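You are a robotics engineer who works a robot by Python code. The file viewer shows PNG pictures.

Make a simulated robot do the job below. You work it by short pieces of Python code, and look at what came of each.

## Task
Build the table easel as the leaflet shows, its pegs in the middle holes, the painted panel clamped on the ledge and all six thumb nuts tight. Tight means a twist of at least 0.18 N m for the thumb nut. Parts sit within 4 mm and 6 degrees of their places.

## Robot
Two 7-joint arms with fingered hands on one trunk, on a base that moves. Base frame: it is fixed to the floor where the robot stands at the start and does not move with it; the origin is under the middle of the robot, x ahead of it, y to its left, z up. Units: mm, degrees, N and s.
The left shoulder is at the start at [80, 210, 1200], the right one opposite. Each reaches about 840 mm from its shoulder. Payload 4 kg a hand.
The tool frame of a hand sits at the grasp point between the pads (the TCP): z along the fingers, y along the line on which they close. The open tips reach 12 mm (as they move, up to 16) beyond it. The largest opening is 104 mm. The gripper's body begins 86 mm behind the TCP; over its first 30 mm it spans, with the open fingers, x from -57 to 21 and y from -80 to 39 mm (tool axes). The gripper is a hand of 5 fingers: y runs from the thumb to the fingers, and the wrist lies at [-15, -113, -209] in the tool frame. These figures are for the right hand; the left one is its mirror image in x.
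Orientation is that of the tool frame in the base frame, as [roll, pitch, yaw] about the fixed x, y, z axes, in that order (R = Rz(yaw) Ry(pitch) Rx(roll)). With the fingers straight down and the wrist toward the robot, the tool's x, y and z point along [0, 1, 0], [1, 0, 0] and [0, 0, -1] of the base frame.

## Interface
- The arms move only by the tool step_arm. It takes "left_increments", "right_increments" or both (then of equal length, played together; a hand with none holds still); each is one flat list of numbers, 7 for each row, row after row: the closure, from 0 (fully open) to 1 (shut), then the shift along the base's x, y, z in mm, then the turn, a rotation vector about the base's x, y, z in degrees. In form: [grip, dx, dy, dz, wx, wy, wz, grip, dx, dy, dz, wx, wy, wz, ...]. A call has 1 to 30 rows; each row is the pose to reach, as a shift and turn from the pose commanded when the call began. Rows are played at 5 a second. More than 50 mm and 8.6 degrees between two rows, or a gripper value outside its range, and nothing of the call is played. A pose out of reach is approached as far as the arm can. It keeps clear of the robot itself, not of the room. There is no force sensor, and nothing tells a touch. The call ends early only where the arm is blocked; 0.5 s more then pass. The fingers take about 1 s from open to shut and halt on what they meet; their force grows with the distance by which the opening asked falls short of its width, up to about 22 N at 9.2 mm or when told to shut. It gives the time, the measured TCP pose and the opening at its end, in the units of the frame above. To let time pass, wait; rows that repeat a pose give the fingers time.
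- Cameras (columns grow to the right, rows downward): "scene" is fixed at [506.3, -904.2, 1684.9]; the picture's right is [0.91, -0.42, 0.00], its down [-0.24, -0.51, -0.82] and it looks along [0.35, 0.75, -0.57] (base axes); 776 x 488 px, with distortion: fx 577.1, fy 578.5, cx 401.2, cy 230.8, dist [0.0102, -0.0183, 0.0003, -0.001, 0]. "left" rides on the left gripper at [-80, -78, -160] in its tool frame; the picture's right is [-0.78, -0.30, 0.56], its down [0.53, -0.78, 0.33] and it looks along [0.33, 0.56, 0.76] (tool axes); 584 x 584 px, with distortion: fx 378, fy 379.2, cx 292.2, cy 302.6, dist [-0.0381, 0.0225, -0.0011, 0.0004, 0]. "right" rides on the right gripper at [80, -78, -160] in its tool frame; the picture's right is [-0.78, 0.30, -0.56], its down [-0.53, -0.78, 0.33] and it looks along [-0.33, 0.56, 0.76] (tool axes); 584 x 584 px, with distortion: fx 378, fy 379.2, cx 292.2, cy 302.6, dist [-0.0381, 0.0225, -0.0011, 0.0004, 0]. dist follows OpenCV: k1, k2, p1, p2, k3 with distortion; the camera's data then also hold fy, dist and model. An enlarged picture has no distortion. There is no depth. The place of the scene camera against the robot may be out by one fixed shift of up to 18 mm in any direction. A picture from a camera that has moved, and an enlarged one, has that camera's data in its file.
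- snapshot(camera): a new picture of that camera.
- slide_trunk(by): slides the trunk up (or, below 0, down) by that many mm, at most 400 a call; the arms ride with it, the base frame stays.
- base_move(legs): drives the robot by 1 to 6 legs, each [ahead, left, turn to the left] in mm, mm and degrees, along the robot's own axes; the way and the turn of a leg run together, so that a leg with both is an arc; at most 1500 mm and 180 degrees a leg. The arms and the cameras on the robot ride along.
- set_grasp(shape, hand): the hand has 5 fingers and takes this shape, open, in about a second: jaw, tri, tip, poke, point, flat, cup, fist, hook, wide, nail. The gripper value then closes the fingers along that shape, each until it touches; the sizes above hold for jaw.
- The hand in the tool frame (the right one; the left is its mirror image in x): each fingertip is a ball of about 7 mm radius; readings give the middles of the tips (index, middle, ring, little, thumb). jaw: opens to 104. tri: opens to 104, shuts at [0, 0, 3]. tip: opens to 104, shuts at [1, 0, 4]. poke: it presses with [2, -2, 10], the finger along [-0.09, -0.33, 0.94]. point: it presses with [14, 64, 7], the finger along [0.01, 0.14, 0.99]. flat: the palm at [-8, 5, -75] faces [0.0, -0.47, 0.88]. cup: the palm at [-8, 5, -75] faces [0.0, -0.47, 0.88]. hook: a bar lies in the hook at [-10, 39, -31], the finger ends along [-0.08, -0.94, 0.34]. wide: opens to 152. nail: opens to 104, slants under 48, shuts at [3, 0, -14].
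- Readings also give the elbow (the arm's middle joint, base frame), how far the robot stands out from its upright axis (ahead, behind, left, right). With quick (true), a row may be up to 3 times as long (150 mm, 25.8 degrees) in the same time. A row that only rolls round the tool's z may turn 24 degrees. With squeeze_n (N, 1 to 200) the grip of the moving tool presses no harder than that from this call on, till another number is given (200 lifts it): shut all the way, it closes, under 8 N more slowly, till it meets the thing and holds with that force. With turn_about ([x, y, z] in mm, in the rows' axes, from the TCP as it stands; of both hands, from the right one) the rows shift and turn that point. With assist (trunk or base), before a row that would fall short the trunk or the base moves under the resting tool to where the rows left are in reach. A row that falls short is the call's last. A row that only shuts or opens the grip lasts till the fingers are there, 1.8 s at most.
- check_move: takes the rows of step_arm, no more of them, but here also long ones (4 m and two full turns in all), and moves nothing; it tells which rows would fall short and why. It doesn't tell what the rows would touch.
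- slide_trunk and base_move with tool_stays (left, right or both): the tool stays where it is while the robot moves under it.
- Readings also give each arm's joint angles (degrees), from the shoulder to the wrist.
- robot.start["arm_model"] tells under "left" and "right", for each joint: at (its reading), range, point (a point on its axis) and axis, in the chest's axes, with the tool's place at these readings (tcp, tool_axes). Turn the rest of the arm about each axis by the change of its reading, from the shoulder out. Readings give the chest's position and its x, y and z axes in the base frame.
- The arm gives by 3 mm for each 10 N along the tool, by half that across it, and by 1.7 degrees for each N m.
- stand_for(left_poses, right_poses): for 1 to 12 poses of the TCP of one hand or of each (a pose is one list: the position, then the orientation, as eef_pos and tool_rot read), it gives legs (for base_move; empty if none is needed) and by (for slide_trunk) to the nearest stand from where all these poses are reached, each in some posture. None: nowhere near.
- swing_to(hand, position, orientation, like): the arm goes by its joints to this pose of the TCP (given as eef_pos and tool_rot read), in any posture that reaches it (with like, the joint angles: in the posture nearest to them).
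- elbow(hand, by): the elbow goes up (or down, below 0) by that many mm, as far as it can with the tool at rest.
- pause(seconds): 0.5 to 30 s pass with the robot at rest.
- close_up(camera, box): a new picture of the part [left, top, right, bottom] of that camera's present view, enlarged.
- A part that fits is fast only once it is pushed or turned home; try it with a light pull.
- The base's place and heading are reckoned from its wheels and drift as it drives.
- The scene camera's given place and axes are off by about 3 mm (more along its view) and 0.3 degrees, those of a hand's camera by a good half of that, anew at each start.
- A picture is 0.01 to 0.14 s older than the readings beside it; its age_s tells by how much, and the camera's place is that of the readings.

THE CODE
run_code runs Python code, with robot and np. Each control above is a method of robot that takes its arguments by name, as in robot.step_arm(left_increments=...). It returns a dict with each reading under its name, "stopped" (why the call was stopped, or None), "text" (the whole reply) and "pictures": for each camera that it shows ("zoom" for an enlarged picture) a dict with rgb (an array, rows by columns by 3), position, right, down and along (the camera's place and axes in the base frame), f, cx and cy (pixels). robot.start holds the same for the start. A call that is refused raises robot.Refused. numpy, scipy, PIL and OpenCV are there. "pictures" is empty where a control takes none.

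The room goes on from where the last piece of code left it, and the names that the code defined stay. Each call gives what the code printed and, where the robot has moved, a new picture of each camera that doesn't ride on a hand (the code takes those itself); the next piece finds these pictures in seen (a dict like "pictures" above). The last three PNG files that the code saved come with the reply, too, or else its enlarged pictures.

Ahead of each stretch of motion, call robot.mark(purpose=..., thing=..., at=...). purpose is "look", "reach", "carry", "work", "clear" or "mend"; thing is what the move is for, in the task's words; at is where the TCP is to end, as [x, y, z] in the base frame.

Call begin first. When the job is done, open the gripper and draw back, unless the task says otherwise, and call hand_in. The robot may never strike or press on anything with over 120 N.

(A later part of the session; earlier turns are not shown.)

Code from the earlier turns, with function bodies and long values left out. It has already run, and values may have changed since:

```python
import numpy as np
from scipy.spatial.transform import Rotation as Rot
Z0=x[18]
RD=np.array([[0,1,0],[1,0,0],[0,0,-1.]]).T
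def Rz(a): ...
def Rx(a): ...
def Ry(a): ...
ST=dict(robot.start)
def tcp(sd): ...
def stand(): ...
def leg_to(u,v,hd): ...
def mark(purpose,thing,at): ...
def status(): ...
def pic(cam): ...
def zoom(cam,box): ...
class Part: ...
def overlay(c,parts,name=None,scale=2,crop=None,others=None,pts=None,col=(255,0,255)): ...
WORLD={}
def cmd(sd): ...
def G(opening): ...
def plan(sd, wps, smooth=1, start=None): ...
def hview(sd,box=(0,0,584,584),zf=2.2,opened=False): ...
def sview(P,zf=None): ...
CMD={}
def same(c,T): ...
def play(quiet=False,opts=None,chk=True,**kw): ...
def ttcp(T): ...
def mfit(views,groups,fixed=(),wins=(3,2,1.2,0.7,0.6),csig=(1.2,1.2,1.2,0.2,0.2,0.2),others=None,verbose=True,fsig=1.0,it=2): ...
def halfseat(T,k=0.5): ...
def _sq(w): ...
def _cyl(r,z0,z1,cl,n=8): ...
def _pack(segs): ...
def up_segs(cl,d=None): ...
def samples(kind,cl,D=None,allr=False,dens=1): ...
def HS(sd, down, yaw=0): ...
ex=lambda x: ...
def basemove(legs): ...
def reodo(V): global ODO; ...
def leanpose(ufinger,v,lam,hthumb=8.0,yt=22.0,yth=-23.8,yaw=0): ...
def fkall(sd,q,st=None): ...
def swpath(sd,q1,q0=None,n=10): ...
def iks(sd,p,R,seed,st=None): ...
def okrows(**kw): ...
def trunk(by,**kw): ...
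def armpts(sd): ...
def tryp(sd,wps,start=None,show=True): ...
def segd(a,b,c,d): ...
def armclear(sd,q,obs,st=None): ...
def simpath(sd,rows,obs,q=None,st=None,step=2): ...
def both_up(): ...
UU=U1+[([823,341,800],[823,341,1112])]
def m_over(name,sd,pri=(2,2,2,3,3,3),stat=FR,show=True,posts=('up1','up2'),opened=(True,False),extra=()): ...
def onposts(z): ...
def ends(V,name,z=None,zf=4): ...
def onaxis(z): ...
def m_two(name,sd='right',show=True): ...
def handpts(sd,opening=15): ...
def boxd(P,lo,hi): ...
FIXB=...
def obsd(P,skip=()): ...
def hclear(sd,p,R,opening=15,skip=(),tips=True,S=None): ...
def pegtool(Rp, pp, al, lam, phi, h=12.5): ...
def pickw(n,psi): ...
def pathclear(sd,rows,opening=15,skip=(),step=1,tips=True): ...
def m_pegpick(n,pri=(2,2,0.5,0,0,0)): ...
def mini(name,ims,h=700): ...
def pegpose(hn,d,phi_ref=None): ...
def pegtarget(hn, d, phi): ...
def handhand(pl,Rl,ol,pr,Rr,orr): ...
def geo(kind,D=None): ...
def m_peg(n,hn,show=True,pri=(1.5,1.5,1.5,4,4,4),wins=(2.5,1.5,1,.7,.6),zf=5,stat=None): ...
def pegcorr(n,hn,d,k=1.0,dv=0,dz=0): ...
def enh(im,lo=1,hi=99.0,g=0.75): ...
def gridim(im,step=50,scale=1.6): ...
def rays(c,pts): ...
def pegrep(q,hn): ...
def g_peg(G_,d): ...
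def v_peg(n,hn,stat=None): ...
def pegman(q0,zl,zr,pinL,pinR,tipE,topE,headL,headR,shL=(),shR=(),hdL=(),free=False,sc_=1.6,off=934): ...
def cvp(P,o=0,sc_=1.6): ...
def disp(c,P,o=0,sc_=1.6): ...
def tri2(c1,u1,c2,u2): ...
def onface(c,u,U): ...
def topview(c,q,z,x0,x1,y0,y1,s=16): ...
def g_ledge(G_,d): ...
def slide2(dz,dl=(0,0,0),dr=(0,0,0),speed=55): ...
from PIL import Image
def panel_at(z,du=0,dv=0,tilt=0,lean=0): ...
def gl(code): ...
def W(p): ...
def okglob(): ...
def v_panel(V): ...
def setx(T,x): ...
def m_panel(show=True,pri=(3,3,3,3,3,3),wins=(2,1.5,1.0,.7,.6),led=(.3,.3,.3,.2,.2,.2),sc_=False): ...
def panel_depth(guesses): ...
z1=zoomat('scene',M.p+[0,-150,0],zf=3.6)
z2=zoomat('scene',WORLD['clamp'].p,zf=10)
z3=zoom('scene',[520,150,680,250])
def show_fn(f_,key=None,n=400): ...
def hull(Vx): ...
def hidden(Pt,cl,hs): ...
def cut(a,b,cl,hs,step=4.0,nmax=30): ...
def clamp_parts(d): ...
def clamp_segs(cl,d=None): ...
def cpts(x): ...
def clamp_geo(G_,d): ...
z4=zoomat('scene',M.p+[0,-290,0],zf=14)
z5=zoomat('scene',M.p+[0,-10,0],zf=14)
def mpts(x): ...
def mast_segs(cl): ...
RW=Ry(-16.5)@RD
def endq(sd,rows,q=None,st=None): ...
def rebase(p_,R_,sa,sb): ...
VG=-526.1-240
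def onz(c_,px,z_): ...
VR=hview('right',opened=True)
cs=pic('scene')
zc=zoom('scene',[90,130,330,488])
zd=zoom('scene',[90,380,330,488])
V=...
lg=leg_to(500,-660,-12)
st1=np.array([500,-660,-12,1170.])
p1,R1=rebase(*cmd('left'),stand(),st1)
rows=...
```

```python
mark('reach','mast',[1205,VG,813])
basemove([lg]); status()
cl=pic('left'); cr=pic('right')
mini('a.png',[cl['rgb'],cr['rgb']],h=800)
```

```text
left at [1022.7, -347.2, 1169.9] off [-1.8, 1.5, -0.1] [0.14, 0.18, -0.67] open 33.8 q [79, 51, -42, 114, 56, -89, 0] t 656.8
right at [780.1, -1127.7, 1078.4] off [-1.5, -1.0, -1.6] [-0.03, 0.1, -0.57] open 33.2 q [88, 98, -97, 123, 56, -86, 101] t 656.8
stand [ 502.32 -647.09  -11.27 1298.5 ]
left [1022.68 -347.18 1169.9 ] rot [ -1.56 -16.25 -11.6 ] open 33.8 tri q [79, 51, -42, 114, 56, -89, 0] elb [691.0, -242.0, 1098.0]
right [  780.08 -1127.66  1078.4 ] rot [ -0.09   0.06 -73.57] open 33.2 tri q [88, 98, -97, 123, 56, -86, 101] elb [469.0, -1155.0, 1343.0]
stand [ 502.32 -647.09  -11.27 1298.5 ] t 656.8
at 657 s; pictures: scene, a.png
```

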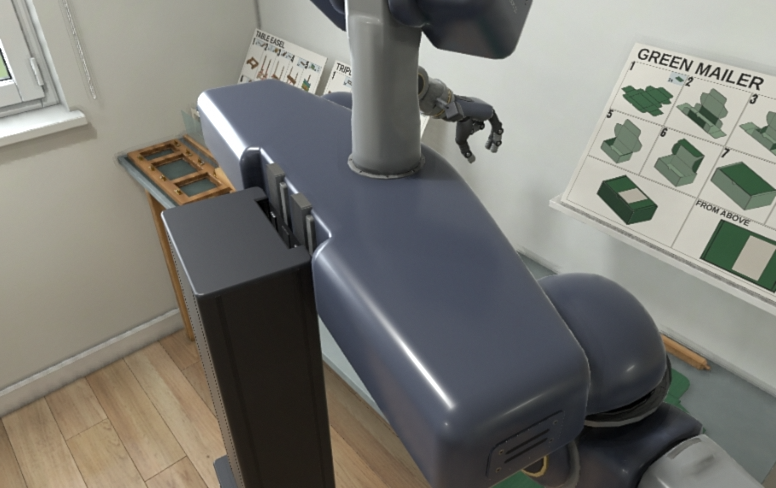

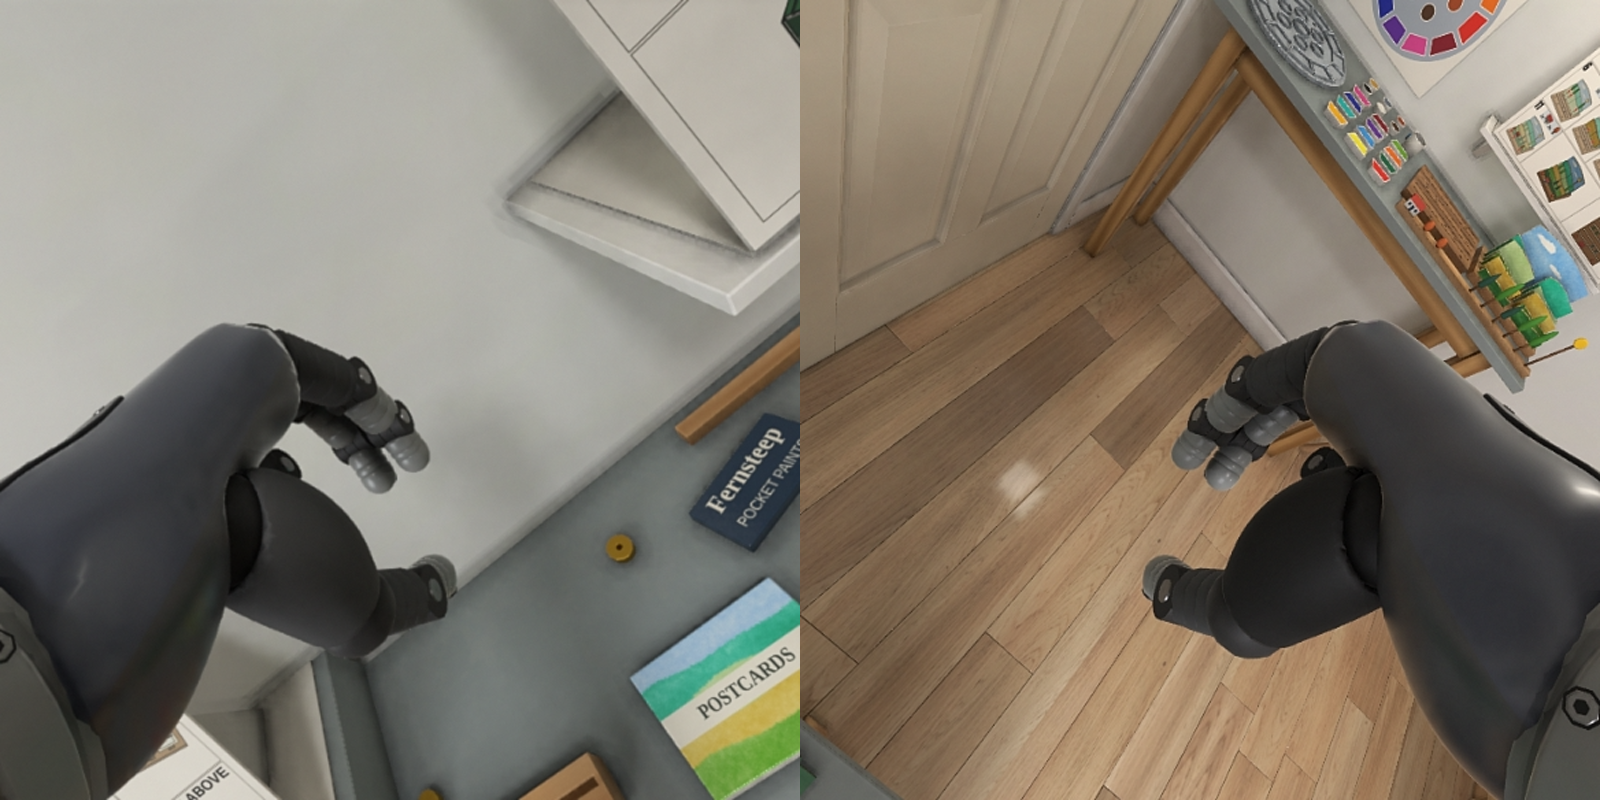

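```python
VL=hview('left',opened=True)
V=mfit([VL],[(['nut5'],(3,3,.1,.01,.01,20))],fixed=['mast','paints','cards','holder'],csig=(8,8,2,.1,.1,.5),wins=(14,9,6,4,2.5,1.5,1,.7))
overlay(same(pic('left'),V[0]),[WORLD[n] for n in ('mast','paints','cards','holder','nut5')],'a.png',scale=2)
c1=same(zoom('left',[480,130,584,234]),V[0])
Image.fromarray(np.array(gridim(c1['rgb']))).save('b.png')
```

```text
left [0.48, 6.96, -1.46, 0.1, 0.08, 0.13] {'mast': (66, 0.25), 'nut5': (33, 0.35), 'paints': (47, 0.7), 'cards': (54, 0.25), 'holder': (20, 0.1)}
   nut5 [1163.6, -401.02, 799.95] [-0.0, -0.0, 7.96] d [-0.51, 0.83, -0.0, -0.0, -0.0, 0.4] sd [0.32, 0.26, 0.1, 0.01, 0.01, 9.77]
at 657 s; pictures: a.png, b.png
```

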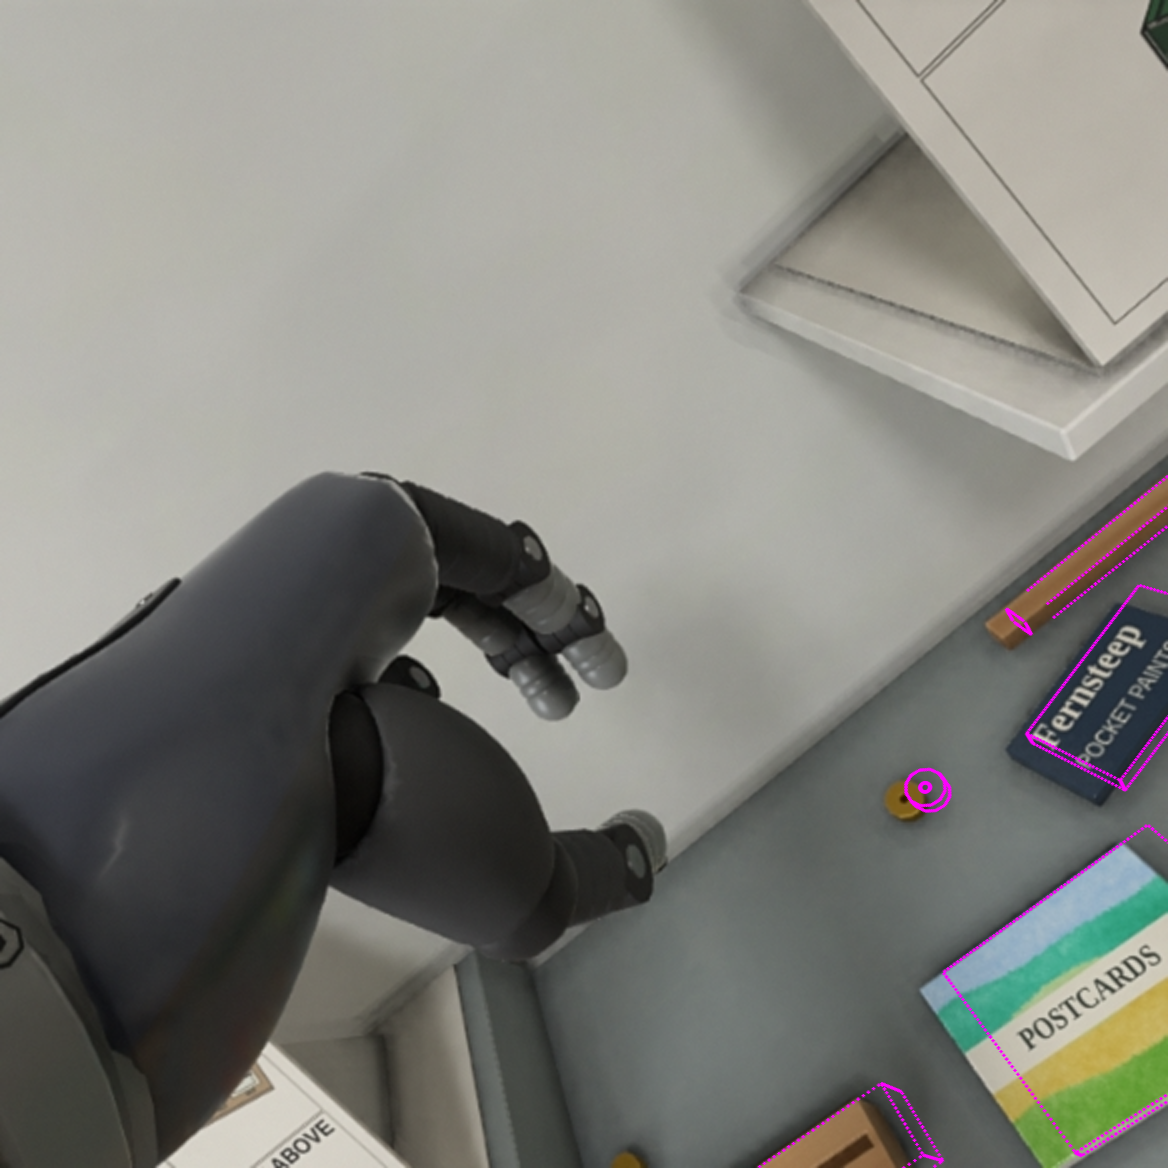

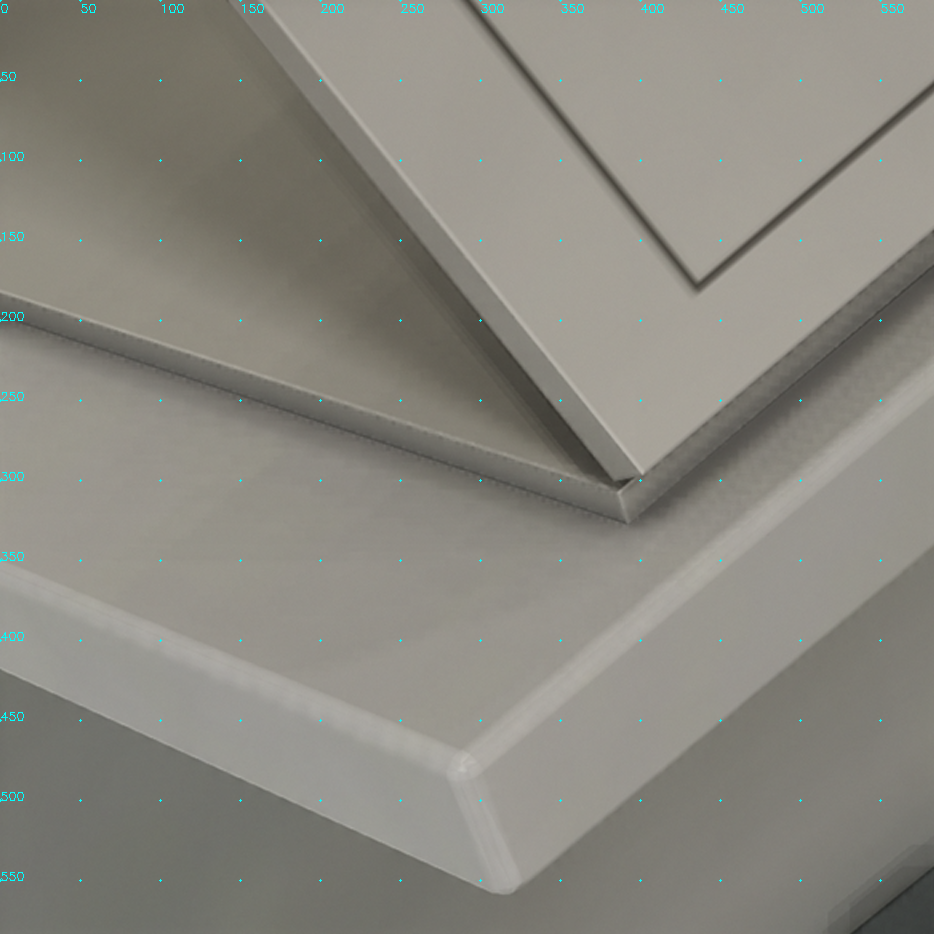

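```python
WORLD['nut5']=Part('nut5','nut',[1165.5,-402.6,Z0],yaw=8)
cl=pic('left'); d_=onz(cl,(903/2,800/2),813.5); print(d_, WORLD['nut5'].p-d_)
dd=WORLD['nut5'].p-d_
for sg in (1,):
    VL=setx(hview('left',opened=True),[sg*dd[0],sg*dd[1],0,0,0,0])
    V=mfit([VL],[(['nut5'],(3,3,.1,.01,.01,20))],fixed=['mast','paints','cards','holder'],csig=(20,20,2,.1,.1,1),wins=(6,4,2.5,1.5,1,.7))
overlay(same(pic('left'),V[0]),[WORLD[n] for n in ('mast','paints','cards','holder','nut5')],'a.png',scale=2)
```

```text
[1160. -384.  814.] [  5.5  -18.6  -14.05]
  left [6.75, -17.66, 2.29, 0.03, -0.01, 0.93] {'mast': (28, 0.29), 'paints': (83, 0.38), 'cards': (8, 0.39), 'holder': (8, 0.08)}
   nut5 [1165.5, -402.6, 799.95] [0.0, 0.0, 8.0] d [0.0, 0.0, 0.0, 0.0, 0.0, 0.0] sd [3.0, 3.0, 0.1, 0.01, 0.01, 20.0]
at 657 s; pictures: a.png
```

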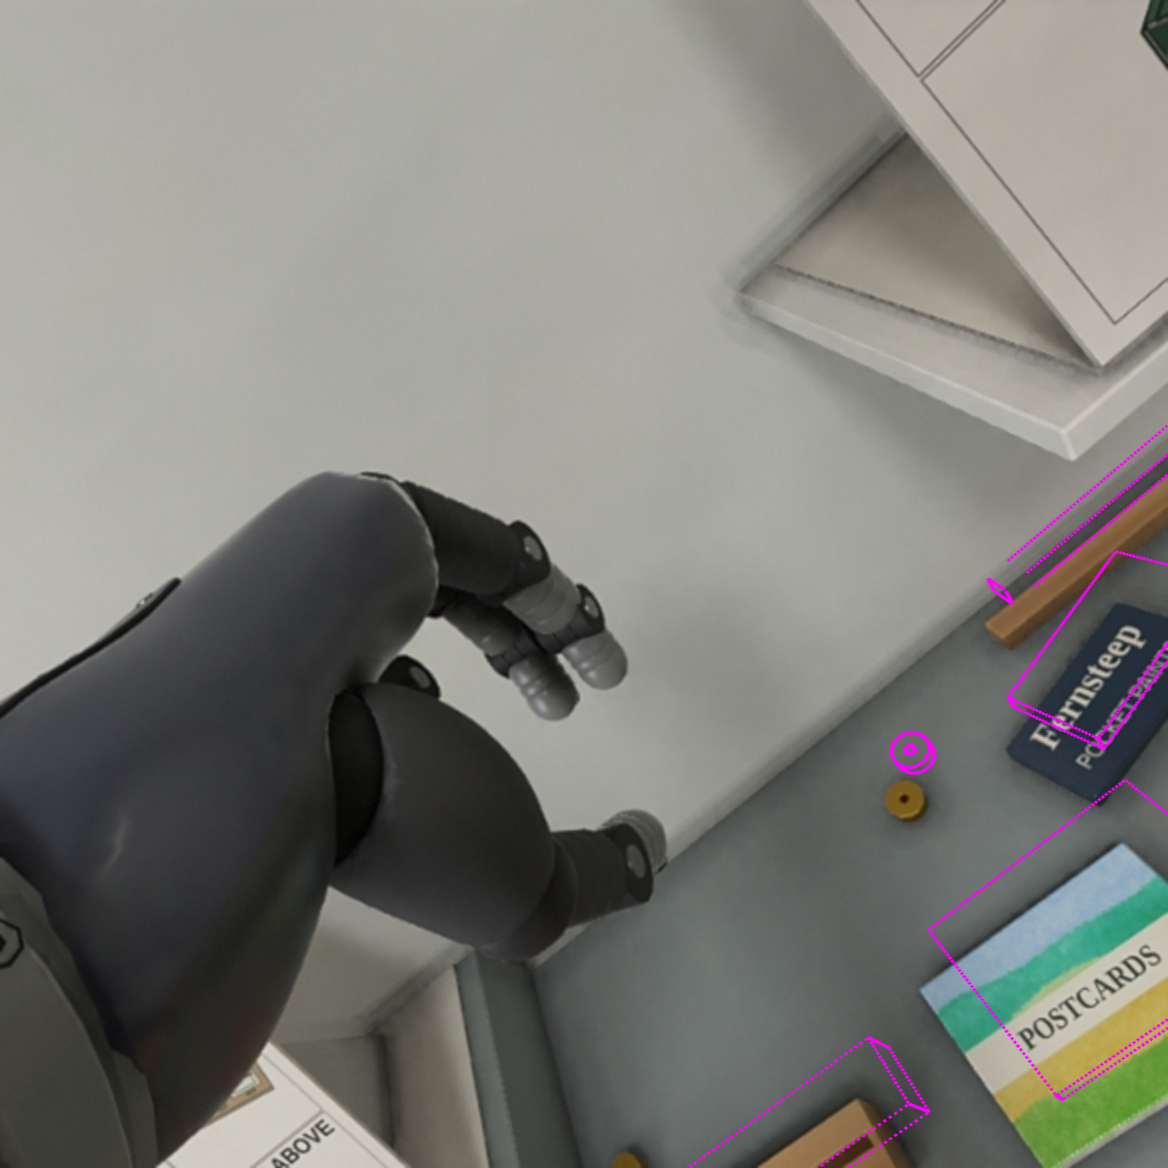

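```python
xt=tcp('left')[1].T@np.array([dd[0],dd[1],0])
VL=setx(hview('left',opened=True),[*xt,0,0,0])
V=mfit([VL],[(['nut5'],(3,3,.1,.01,.01,20))],fixed=['mast','paints','cards','holder'],csig=(20,20,8,.3,.3,1),wins=(6,4,2.5,1.5,1,.7))
overlay(same(pic('left'),V[0]),[WORLD[n] for n in ('mast','paints','cards','holder','nut5')],'a.png',scale=2)
print(ttcp(V[0])[0]-tcp('left')[0], Rot.from_matrix(ttcp(V[0])[1]@tcp('left')[1].T).as_rotvec(degrees=True))
c1=same(c1,V[0]) if False else same(zoom('left',[480,130,584,234]),V[0])
sc_=600/487
print(tri2(c1,np.array([463,765])/1.6,z3,(np.array([1136-956,301])+.5)/sc_-.5))
print(tri2(c1,np.array([505,890])/1.6,z3,(np.array([1131-956,333])+.5)/sc_-.5))
show_fn(reodo)
```

```text
left [-20.12, 15.75, -2.24, 0.66, 0.49, -0.05] {'mast': (89, 0.18), 'nut5': (168, 0.16), 'paints': (199, 0.08), 'holder': (41, 0.14), 'cards': (81, 0.15)}
   nut5 [1165.98, -402.21, 799.95] [0.0, -0.0, 9.84] d [0.48, 0.39, 0.0, 0.0, -0.0, 1.84] sd [0.16, 0.09, 0.1, 0.01, 0.01, 2.07]
[  7.59 -19.51   7.23] [0.5  0.72 0.06]
(array([1053.6 , -516.75, 1124.41]), np.float64(4.467953922590465))
(array([1053.93, -516.58, 1112.06]), np.float64(3.806105522655764))
reodo (V) V T M p tr V GET_ITER T SWAP BUILD_LIST SWAP GET_ITER to L3 T, T 0 BINARY_SUBSCR 'cam' BINARY_SUBSCR 'scene' bool(!=) to L2 to L1 T LIST_APPEND to L1 END_FOR SWAP T V V GET_ITER T SWAP BUILD_LIST SWAP GET_ITER to L5 T, T 0 BINARY_SUBSCR 'position' BINARY_SUBSCR copy + NULL|self CALL Rc + NULL T 0 BINARY_SUBSCR CALL copy + NULL|self CALL BUILD_TUPLE LIST_APPEND to L4 END_FOR SWAP T tr 0 ('least_squares',) scipy.optimize least_squares least_squares V tr BUILD_TUPLE <code object res at 0x55a910de0ec0, file "code201", line 15> MAKE_FUNCTION closure res least_squares res np array + NULL|self ODO float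 CALL CALL x o print + NULL 'ODO' np round + NULL|self ODO 2 CALL '->' o round + NULL|self 2 CALL CALL o ODO None None STORE_SLICE BUILD_LIST out zip + NULL V tr CALL GET_ITER to L7 UNPACK_SEQUENCE T UNPACK_SEQUENCE p M M T p BUILD_TUPLE <code object r2 at 0x7f87af524c70, file "code201", line 22> MAKE_FUNCTION closure r2 least_squares r2 np zeros + NULL|self 6 CALL CALL x x, out append + NULL|self nz + NULL T x CALL CALL print + NULL '  rest' T 0 BINARY_SUBSCR 'cam' BINARY_SUBSCR x round + NULL|self 2 CALL CALL to L6 END_FOR out RETURN_VALUE SWAP SWAP T RERAISE SWAP SWAP T RERAISE
at 657 s; pictures: a.png
```

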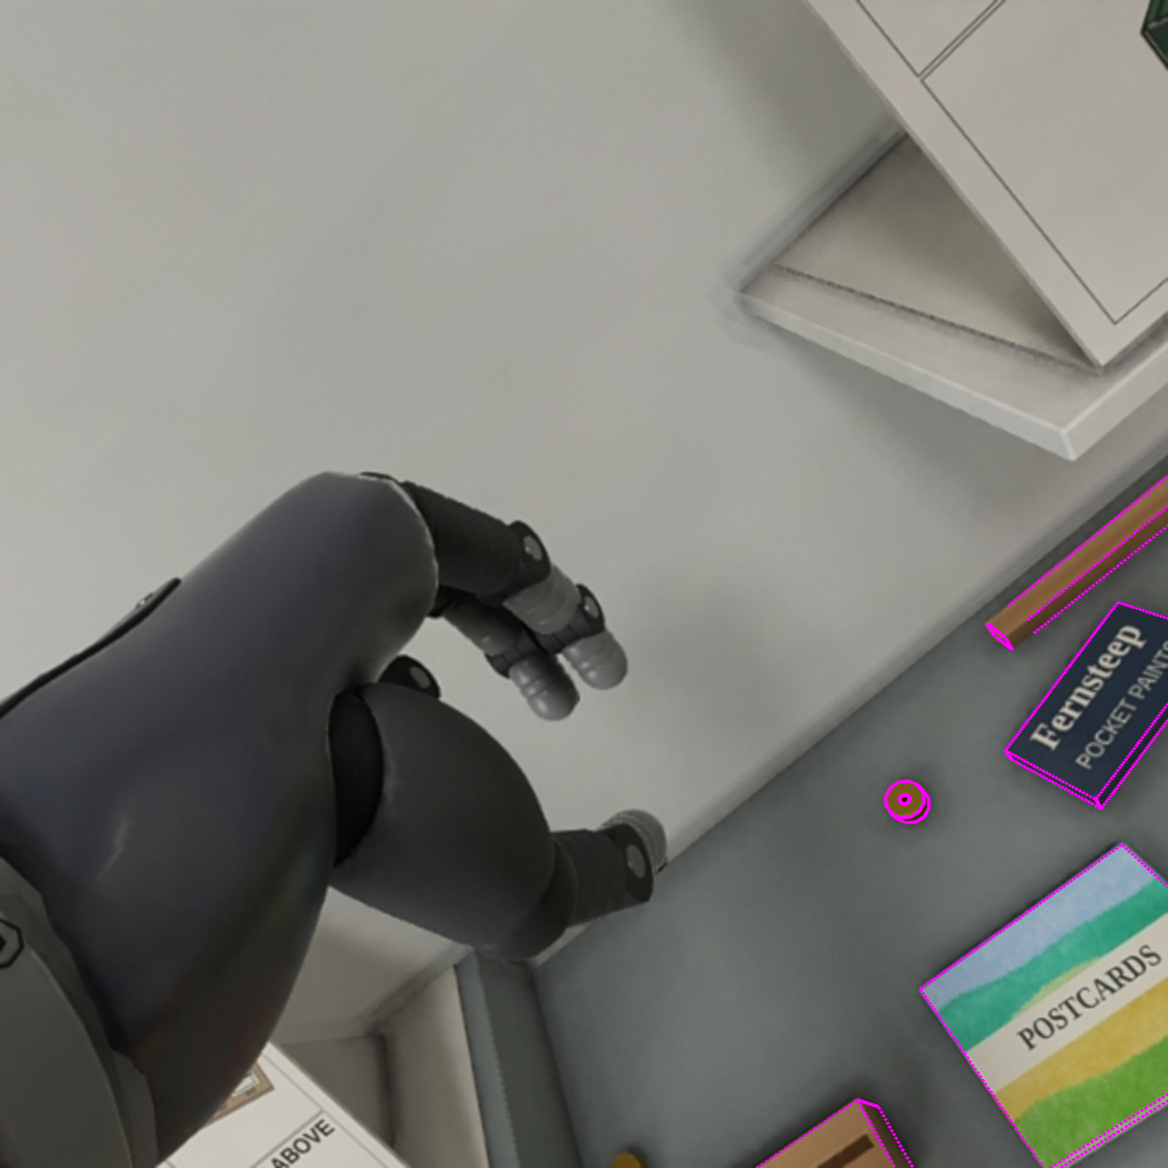

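```python
VL=setx(hview('left',opened=True),[-20,12,2,0,0,0])
V=mfit([VL],[(['nut5'],(3,3,.1,.01,.01,20))],fixed=['mast','paints','cards','holder'],csig=(20,20,8,.03,.03,.3),wins=(6,4,2.5,1.5,1,.7))
print(ttcp(V[0])[0]-tcp('left')[0], Rot.from_matrix(ttcp(V[0])[1]@tcp('left')[1].T).as_rotvec(degrees=True))
print(CMD['left'], cmd('left')[0])
V=reodo(V); status(); print(cmd('left')[0])
FIXB['wshelf']=([1050,-1100,1110],[1255,-512,1126]); FIXB['wleaf']=([1062,-1100,1126],[1255,-525,1500]); FIXB['table']=([670,-995,700],[1255,870,800]); FIXB['wall']=([1254,-1500,0],[1400,900,2500]); FIXB['mailer']=([730,-1000,800],[1190,-477,804])
```

```text
left [-15.0, 9.96, 1.57, 0.01, -0.0, 0.18] {'mast': (98, 0.25), 'nut5': (168, 0.17), 'paints': (194, 0.18), 'holder': (24, 0.95), 'cards': (85, 0.28)}
   nut5 [1166.07, -402.67, 799.95] [-0.0, -0.0, 10.0] d [0.08, -0.46, -0.0, 0.0, -0.0, 0.16] sd [0.13, 0.1, 0.1, 0.01, 0.01, 2.04]
[  5.87 -15.64   2.75] [-0.03  0.16 -0.3 ]
(array([1074.09,  -40.59, 1170.  ]), array([[-0.1 ,  0.95,  0.28],
       [ 0.99,  0.1 ,  0.03],
       [ 0.  ,  0.28, -0.96]])) [1024.52 -348.67 1170.  ]
ODO [ 8.97 -4.82 -0.57] -> [ 16.92 -21.45  -0.74]
  rest left [ 0.    0.36 -1.22  0.01  0.05  0.01]
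left [1029.6 -364.3 1169.9] rot [ -1.59 -16.25 -11.77] open 33.8 tri q [79, 51, -42, 114, 56, -89, 0] elb [699.0, -258.0, 1098.0]
right [  784.63 -1144.04  1078.4 ] rot [ -0.09   0.06 -73.74] open 33.2 tri q [88, 98, -97, 123, 56, -86, 101] elb [473.0, -1170.0, 1343.0]
stand [ 508.33 -662.64  -11.44 1298.5 ] t 656.8
[1031.43 -365.79 1170.  ]
at 657 s; pictures: 5959_zoom.png, 5960_zoom.png, 5961_zoom.png
```

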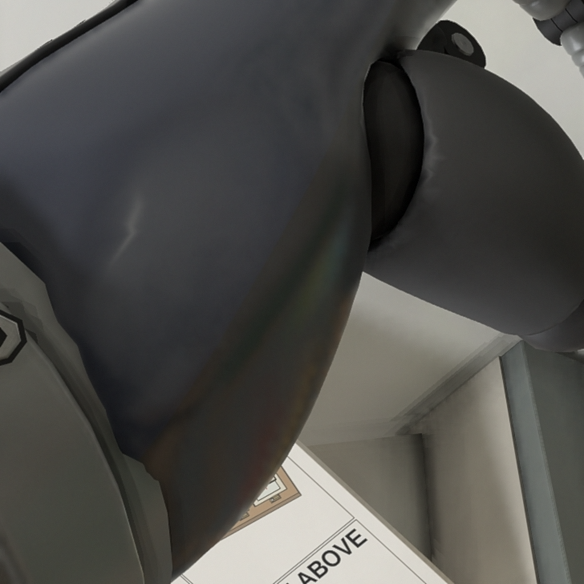

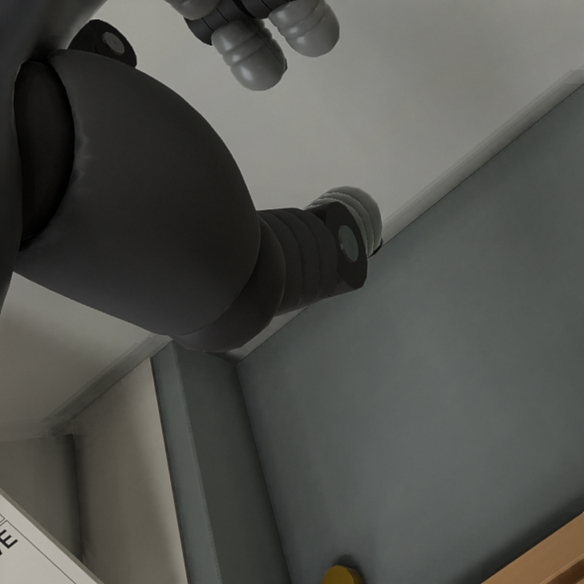

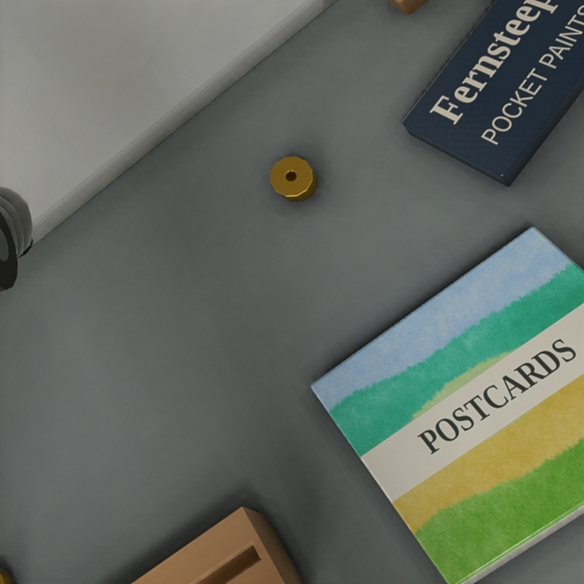

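```python
HP=handpts('left',30); print(type(HP), np.array(HP[0]).shape if isinstance(HP,tuple) else HP.shape)
for (uu,zz,ln) in ((1216.4,817.6,16.5),(1215.5,817.6,16.5),(1211,815.3,11),(1203.5,812.6,5),(1217,818.5,20)):
    R_=Ry(-ln)@RD; p_=np.array([uu,VG,zz])
    print(uu,ln,hclear('left',p_,R_,30,skip=('mast','table','mailer')),hclear('left',p_,R_,30,skip=('mast','wall')),'finger ball',(p_+R_@[0,22,3.5]).round(1),'thumb',(p_+R_@[0,-23,2.7]).round(1),'wrist',(p_+R_@[15,-113,-209]).round())
st1=stand().copy(); st1[3]-=80
p1,R1=rebase(*cmd('left'),stand(),st1)
wl=[(np.array([1010,-450,960.]),RW,G(32),220,40),(np.array([1060,-660,905.]),RW,G(32),230,40),(np.array([1165,VG,868.]),RW,G(30),200,40),(np.array([1208,VG,850.]),RW,G(30),100,40)]
rows=plan('left',wl,start=(p1,R1,G(32)))
simpath('left',rows,UU,st=st1,step=2); print(pathclear('left',rows,opening=32))
rows2=plan('left',[(np.array([1216,VG,818.]),RW,G(30),100,40),(np.array([1203.5,VG,812.6]),Ry(-5)@RD,G(30),100,40)],start=rows[-1])
simpath('left',rows+rows2,UU,st=st1,step=40)
```

```text
<class 'numpy.ndarray'> (67, 4)
1216.4 16.5 (-0.4, 'wall') (-0.8, 'mailer') finger ball [1238.5 -766.1  820.5] thumb [1195.1 -766.1  808.5] wrist [1049. -751.  986.]
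1215.5 16.5 (0.5, 'wall') (-1.5, 'mailer') finger ball [1237.6 -766.1  820.5] thumb [1194.2 -766.1  808.5] wrist [1048. -751.  986.]
1211 11 (-0.7, 'wall') (-3.5, 'mailer') finger ball [1233.3 -766.1  816.1] thumb [1188.9 -766.1  808.3] wrist [1060. -751.  999.]
1203.5 5 (1.0, 'wall') (-3.9, 'mailer') finger ball [1225.7 -766.1  811. ] thumb [1180.8 -766.1  807.9] wrist [1073. -751. 1011.]
1217 20 (1.5, 'wall') (-0.0, 'mailer') finger ball [1238.9 -766.1  822.7] thumb [1196.3 -766.1  808.1] wrist [1039. -751.  976.]
0 [1029.0, -377.0, 1073.0] q [79, 46, -45, 117, 51, -87, 2] e 0.0 elb [692.0, -276.0, 1002.0] clear 475
2 [1017.0, -423.0, 1001.0] q [81, 27, -59, 125, 27, -81, 5] e 0.0 elb [654.0, -348.0, 947.0] clear 554
4 [1018.0, -485.0, 951.0] q [79, 11, -71, 124, 3, -74, 9] e 0.0 elb [628.0, -421.0, 923.0] clear 629
6 [1038.0, -570.0, 929.0] q [57, 18, -73, 116, -10, -75, 33] e 0.0 elb [674.0, -398.0, 932.0] clear 597
8 [1060.0, -653.0, 907.0] q [33, 28, -69, 102, -15, -78, 52] e 0.0 elb [744.0, -407.0, 951.0] clear 593
10 [1109.0, -710.0, 888.0] q [17, 39, -63, 84, -11, -74, 62] e 0.0 elb [804.0, -439.0, 979.0] clear 619
12 [1162.0, -761.0, 869.0] q [3, 48, -59, 62, -8, -66, 68] e 0.0 elb [843.0, -486.0, 1012.0] clear 664
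14 [1199.0, -766.0, 854.0] q [-1, 53, -58, 49, -6, -57, 69] e 0.0 elb [857.0, -506.0, 1030.0] clear 675
15 [1208.0, -766.0, 850.0] q [-2, 54, -57, 46, -6, -55, 69] e 0.0 elb [859.0, -511.0, 1034.0] clear 677
[(110.2, 'wshelf'), (89.2, 'wshelf'), (73.7, 'wshelf'), (68.4, 'wshelf'), (57.6, 'wshelf'), (59.3, 'wshelf'), (60.0, 'clamp'), (69.7, 'clamp'), (77.7, 'wshelf'), (69.4, 'wshelf'), (60.7, 'wshelf'), (52.0, 'wshelf'), (43.8, 'wshelf'), (33.7, 'wall'), (15.9, 'wall'), (7.1, 'wall')]
0 [1029.0, -377.0, 1073.0] q [79, 46, -45, 117, 51, -87, 2] e 0.0 elb [692.0, -276.0, 1002.0] clear 475
20 [1204.0, -766.0, 813.0] q [-7, 58, -52, 32, 8, -53, 59] e 0.0 elb [866.0, -536.0, 1050.0] clear 686
at 657 s; pictures: none, as the robot has not moved
```

```python
mark('reach','mast',[1204,VG,813])
trunk(-80)
wl=[(np.array([1005,-445,960.]),RW,G(32),220,40),(np.array([1060,-660,905.]),RW,G(32),230,40),(np.array([1160,VG,862.]),Ry(-18)@RD,G(27),200,40),(np.array([1205,VG,843.]),Ry(-18)@RD,G(27),90,40)]
play(left=plan('left',wl)); status()
VL=hview('left',opened=True)
cl=pic('left')
overlay(cl,[WORLD[n] for n in ('mast','paints')],'a.png',scale=2)
```

```text
left at [1030.6, -363.0, 1091.5] off [-0.8, 2.7, 1.5] [0.04, 0.2, -0.67] open 33.8 q [79, 51, -42, 114, 56, -89, 0] t 658.4
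right at [783.5, -1144.6, 1000.5] off [-2.7, -1.6, 0.5] [-0.12, 0.07, -0.57] open 33.2 q [88, 98, -97, 123, 56, -86, 101] t 658.4
chest 1298.5 -> 1219.1
left at [1202.6, -764.1, 842.8] off [-2.4, 2.0, -0.2] [0.4, 0.4, -0.74] open 28.3 q [-1, 52, -58, 48, -9, -55, 70] t 662.5
left [1202.55 -764.13  842.8 ] rot [  0.28 -17.6   -0.79] open 28.3 tri q [-1, 52, -58, 48, -9, -55, 70] elb [853.0, -503.0, 1026.0]
right [  783.88 -1145.48   997.3 ] rot [ -0.09   0.06 -73.74] open 33.2 tri q [88, 98, -97, 123, 56, -86, 101] elb [471.0, -1171.0, 1261.0]
stand [ 508.4  -662.76  -11.44 1218.1 ] t 662.5
at 663 s; pictures: scene, a.png
```

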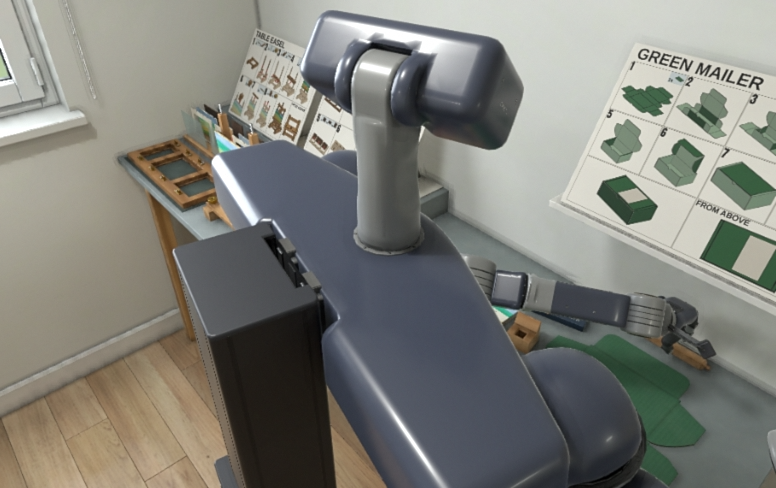

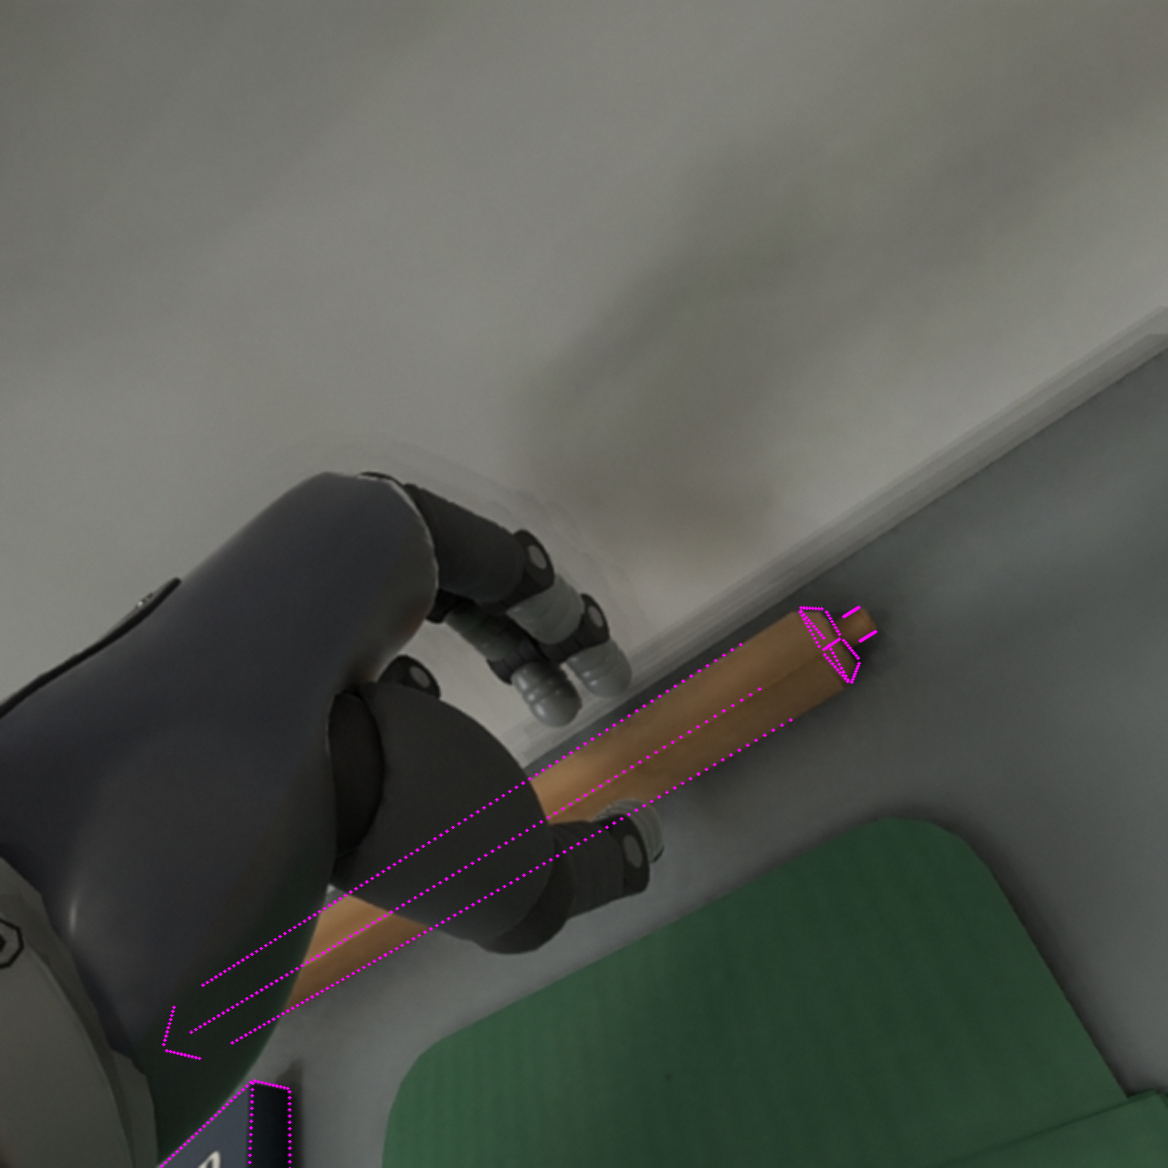

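```python
SM=sview(np.array([1210,-790,830.]),zf=6)
V=mfit([VL],[(['mast'],(.2,.2,.05,.01,.01,.1))],fixed=['paints'],csig=(3,3,2,.15,.15,.3),wins=(3,2,1.2,.7))
print(ttcp(V[0])[0], cmd('left')[0])
c_=same(pic('left'),V[0])
def onzf(c_,px,z_):
    d=np.array(rays(c_,np.array([px],float))).reshape(-1,3)[-1]; o=c_['position']; return (o+d*(z_-o[2])/d[2]).round(1)
for nm,px,zz in (('wall foot',(1100,390),800),('wall foot',(800,583),800),('wall foot',(530,765),800),('mailer',(700,908),802),('mailer',(500,1014),802),('mailer',(860,826),802)): print(nm,onzf(c_,np.array(px)/2,zz))
overlay(SM,[WORLD['mast']],'b.png',scale=1.6)
print(ST['left_fingertips'])
```

```text
left [-1.31, 0.51, -0.66, 0.12, 0.02, 0.06] {'mast': (224, 0.13), 'paints': (27, 0.07)}
   mast [1219.9, -526.0, 808.98] [90.0, -0.0, 0.23] d [-0.06, 0.01, -0.0, 0.0, -0.0, -0.02] sd [0.16, 0.2, 0.05, 0.01, 0.01, 0.09]
[1202.16 -764.53  842.25] [1205.  -766.1  843. ]
wall foot [1256.3 -918.4  800. ]
wall foot [1256.4 -823.   800. ]
wall foot [1252.9 -708.4  800. ]
mailer [1173.7 -761.2  802. ]
mailer [1172.5 -690.9  802. ]
mailer [1173.9 -807.7  802. ]
[[-8.8, 21.0, 4.1], [8.9, 20.0, 3.4], [25.4, -6.9, -55.7], [35.9, -8.0, -62.2], [0.4, -21.2, 3.4]]
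at 663 s; pictures: b.png
```

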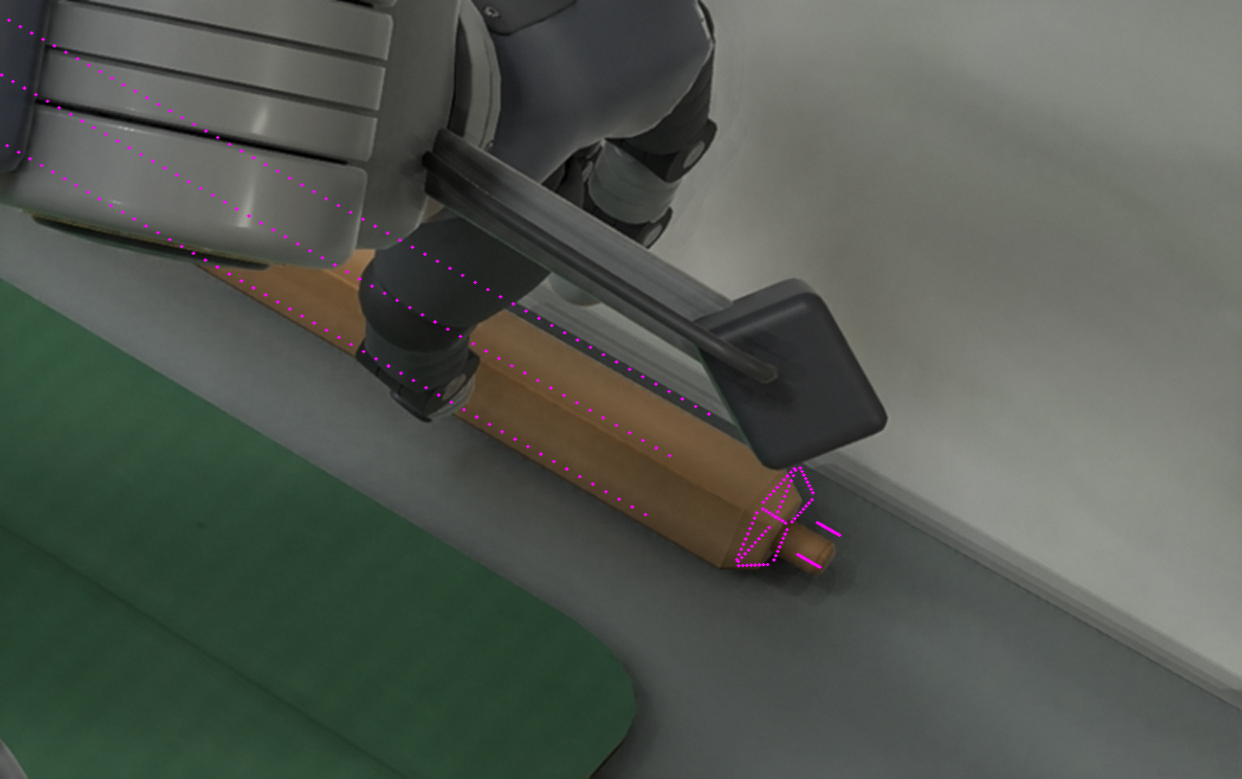

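```python
halfseat(V[0],0.9)
FIXB['wall']=([1255.3,-1500,0],[1400,900,2500])
ww=[(np.array([1215.5,VG,832.]),Ry(-18)@RD,G(27),45,20),(np.array([1217.2,VG,818.6]),Ry(-18)@RD,G(27),35,20),(np.array([1212,VG,815.8]),Ry(-11)@RD,G(27),30,14),(np.array([1204.5,VG,813.6]),Ry(-5)@RD,G(27),30,14)]
rows=plan('left',ww); print(pathclear('left',rows,opening=27,skip=('mast','mailer','table')))
play(left=rows); print(ST['left_fingertips'])
cl=pic('left'); SM=sview(np.array([1210,-790,830.]),zf=6)
mini('a.png',[cl['rgb'],SM['rgb']],h=700)
```

```text
[(14.3, 'wall'), (7.9, 'wall'), (4.3, 'wall'), (3.4, 'wall'), (2.8, 'wall'), (2.0, 'wall'), (1.3, 'wall'), (1.7, 'wall'), (2.4, 'wall'), (2.8, 'wall')]
left at [1206.2, -764.8, 816.6] off [1.7, 1.3, 3.0] [-0.2, -0.2, -0.14] open 28.2 q [-6, 58, -51, 34, 7, -53, 58] t 665.0
[[-8.8, 20.8, 3.7], [8.9, 20.0, 3.4], [25.4, -6.9, -55.7], [35.9, -8.0, -62.2], [0.4, -21.2, 3.4]]
at 665 s; pictures: scene, a.png
```

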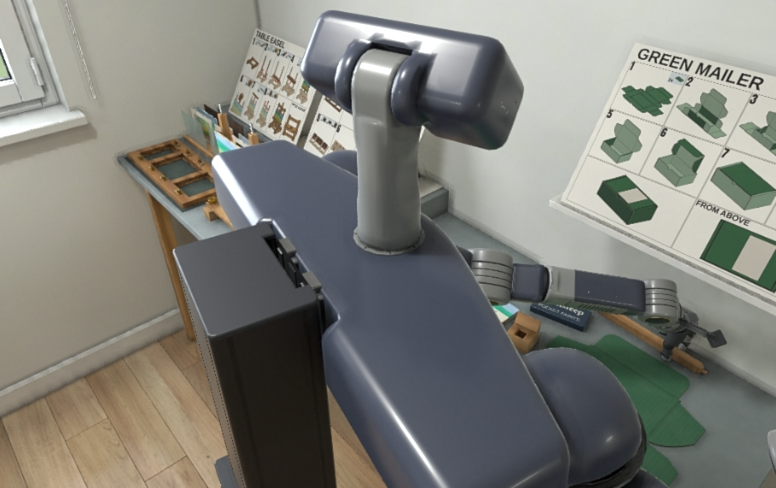

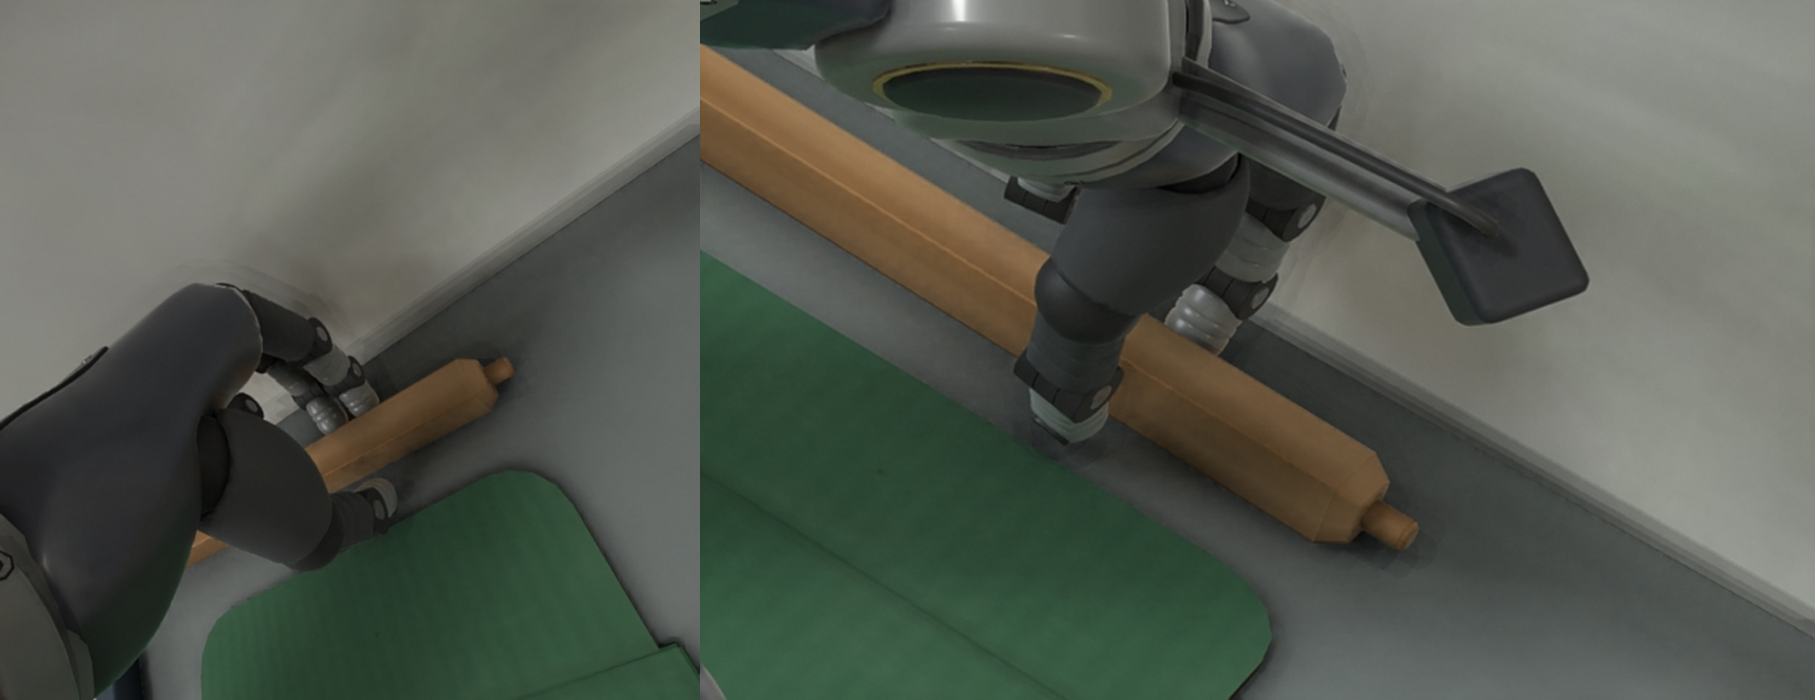

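```python
bestv=None
M0=WORLD['mast'].copy() if hasattr(WORLD['mast'],'copy') else None
cl=pic('left')
a_=onzf(cl,np.array([502,368])*584/700,809); print('pin',a_)
WORLD['mast']=Part('mast','mast',[1221,-526,808.98],R=Rz(-2.8)@Rx(90))
VL=hview('left',opened=True)
V=mfit([VL],[(['mast'],(8,2,.05,.01,.01,3))],fixed=['paints'],csig=(1.5,1.5,3,.15,.15,.2),wins=(6,4,3,2,1.2,.7))
pt,Rt=ttcp(V[0]); print(pt, [(pt+Rt@np.array(t_)).round(1) for t_ in np.array(ST['left_fingertips'])[[0,1,4]]])
M=WORLD['mast']; print(M.p+M.R[:,2]*240)
overlay(same(pic('left'),V[0]),[WORLD[n] for n in ('mast','paints')],'a.png',scale=2)
```

```text
pin [1206.9 -830.6  809. ]
  left [-0.55, 0.11, 0.59, 0.09, -0.02, 0.02] {'mast': (194, 0.13), 'paints': (8, 0.02)}
   mast [1218.2, -525.17, 808.98] [90.0, -0.0, -2.31] d [-2.8, 0.83, -0.0, -0.0, -0.0, 0.49] sd [1.95, 0.87, 0.05, 0.01, 0.01, 0.22]
[1205.24 -764.3   814.97] [array([1226.3, -773.1,  813.1]), array([1225.5, -755.4,  813.3]), array([1184.4, -763.9,  809.7])]
[1208.51 -764.98  808.98]
at 665 s; pictures: a.png
```

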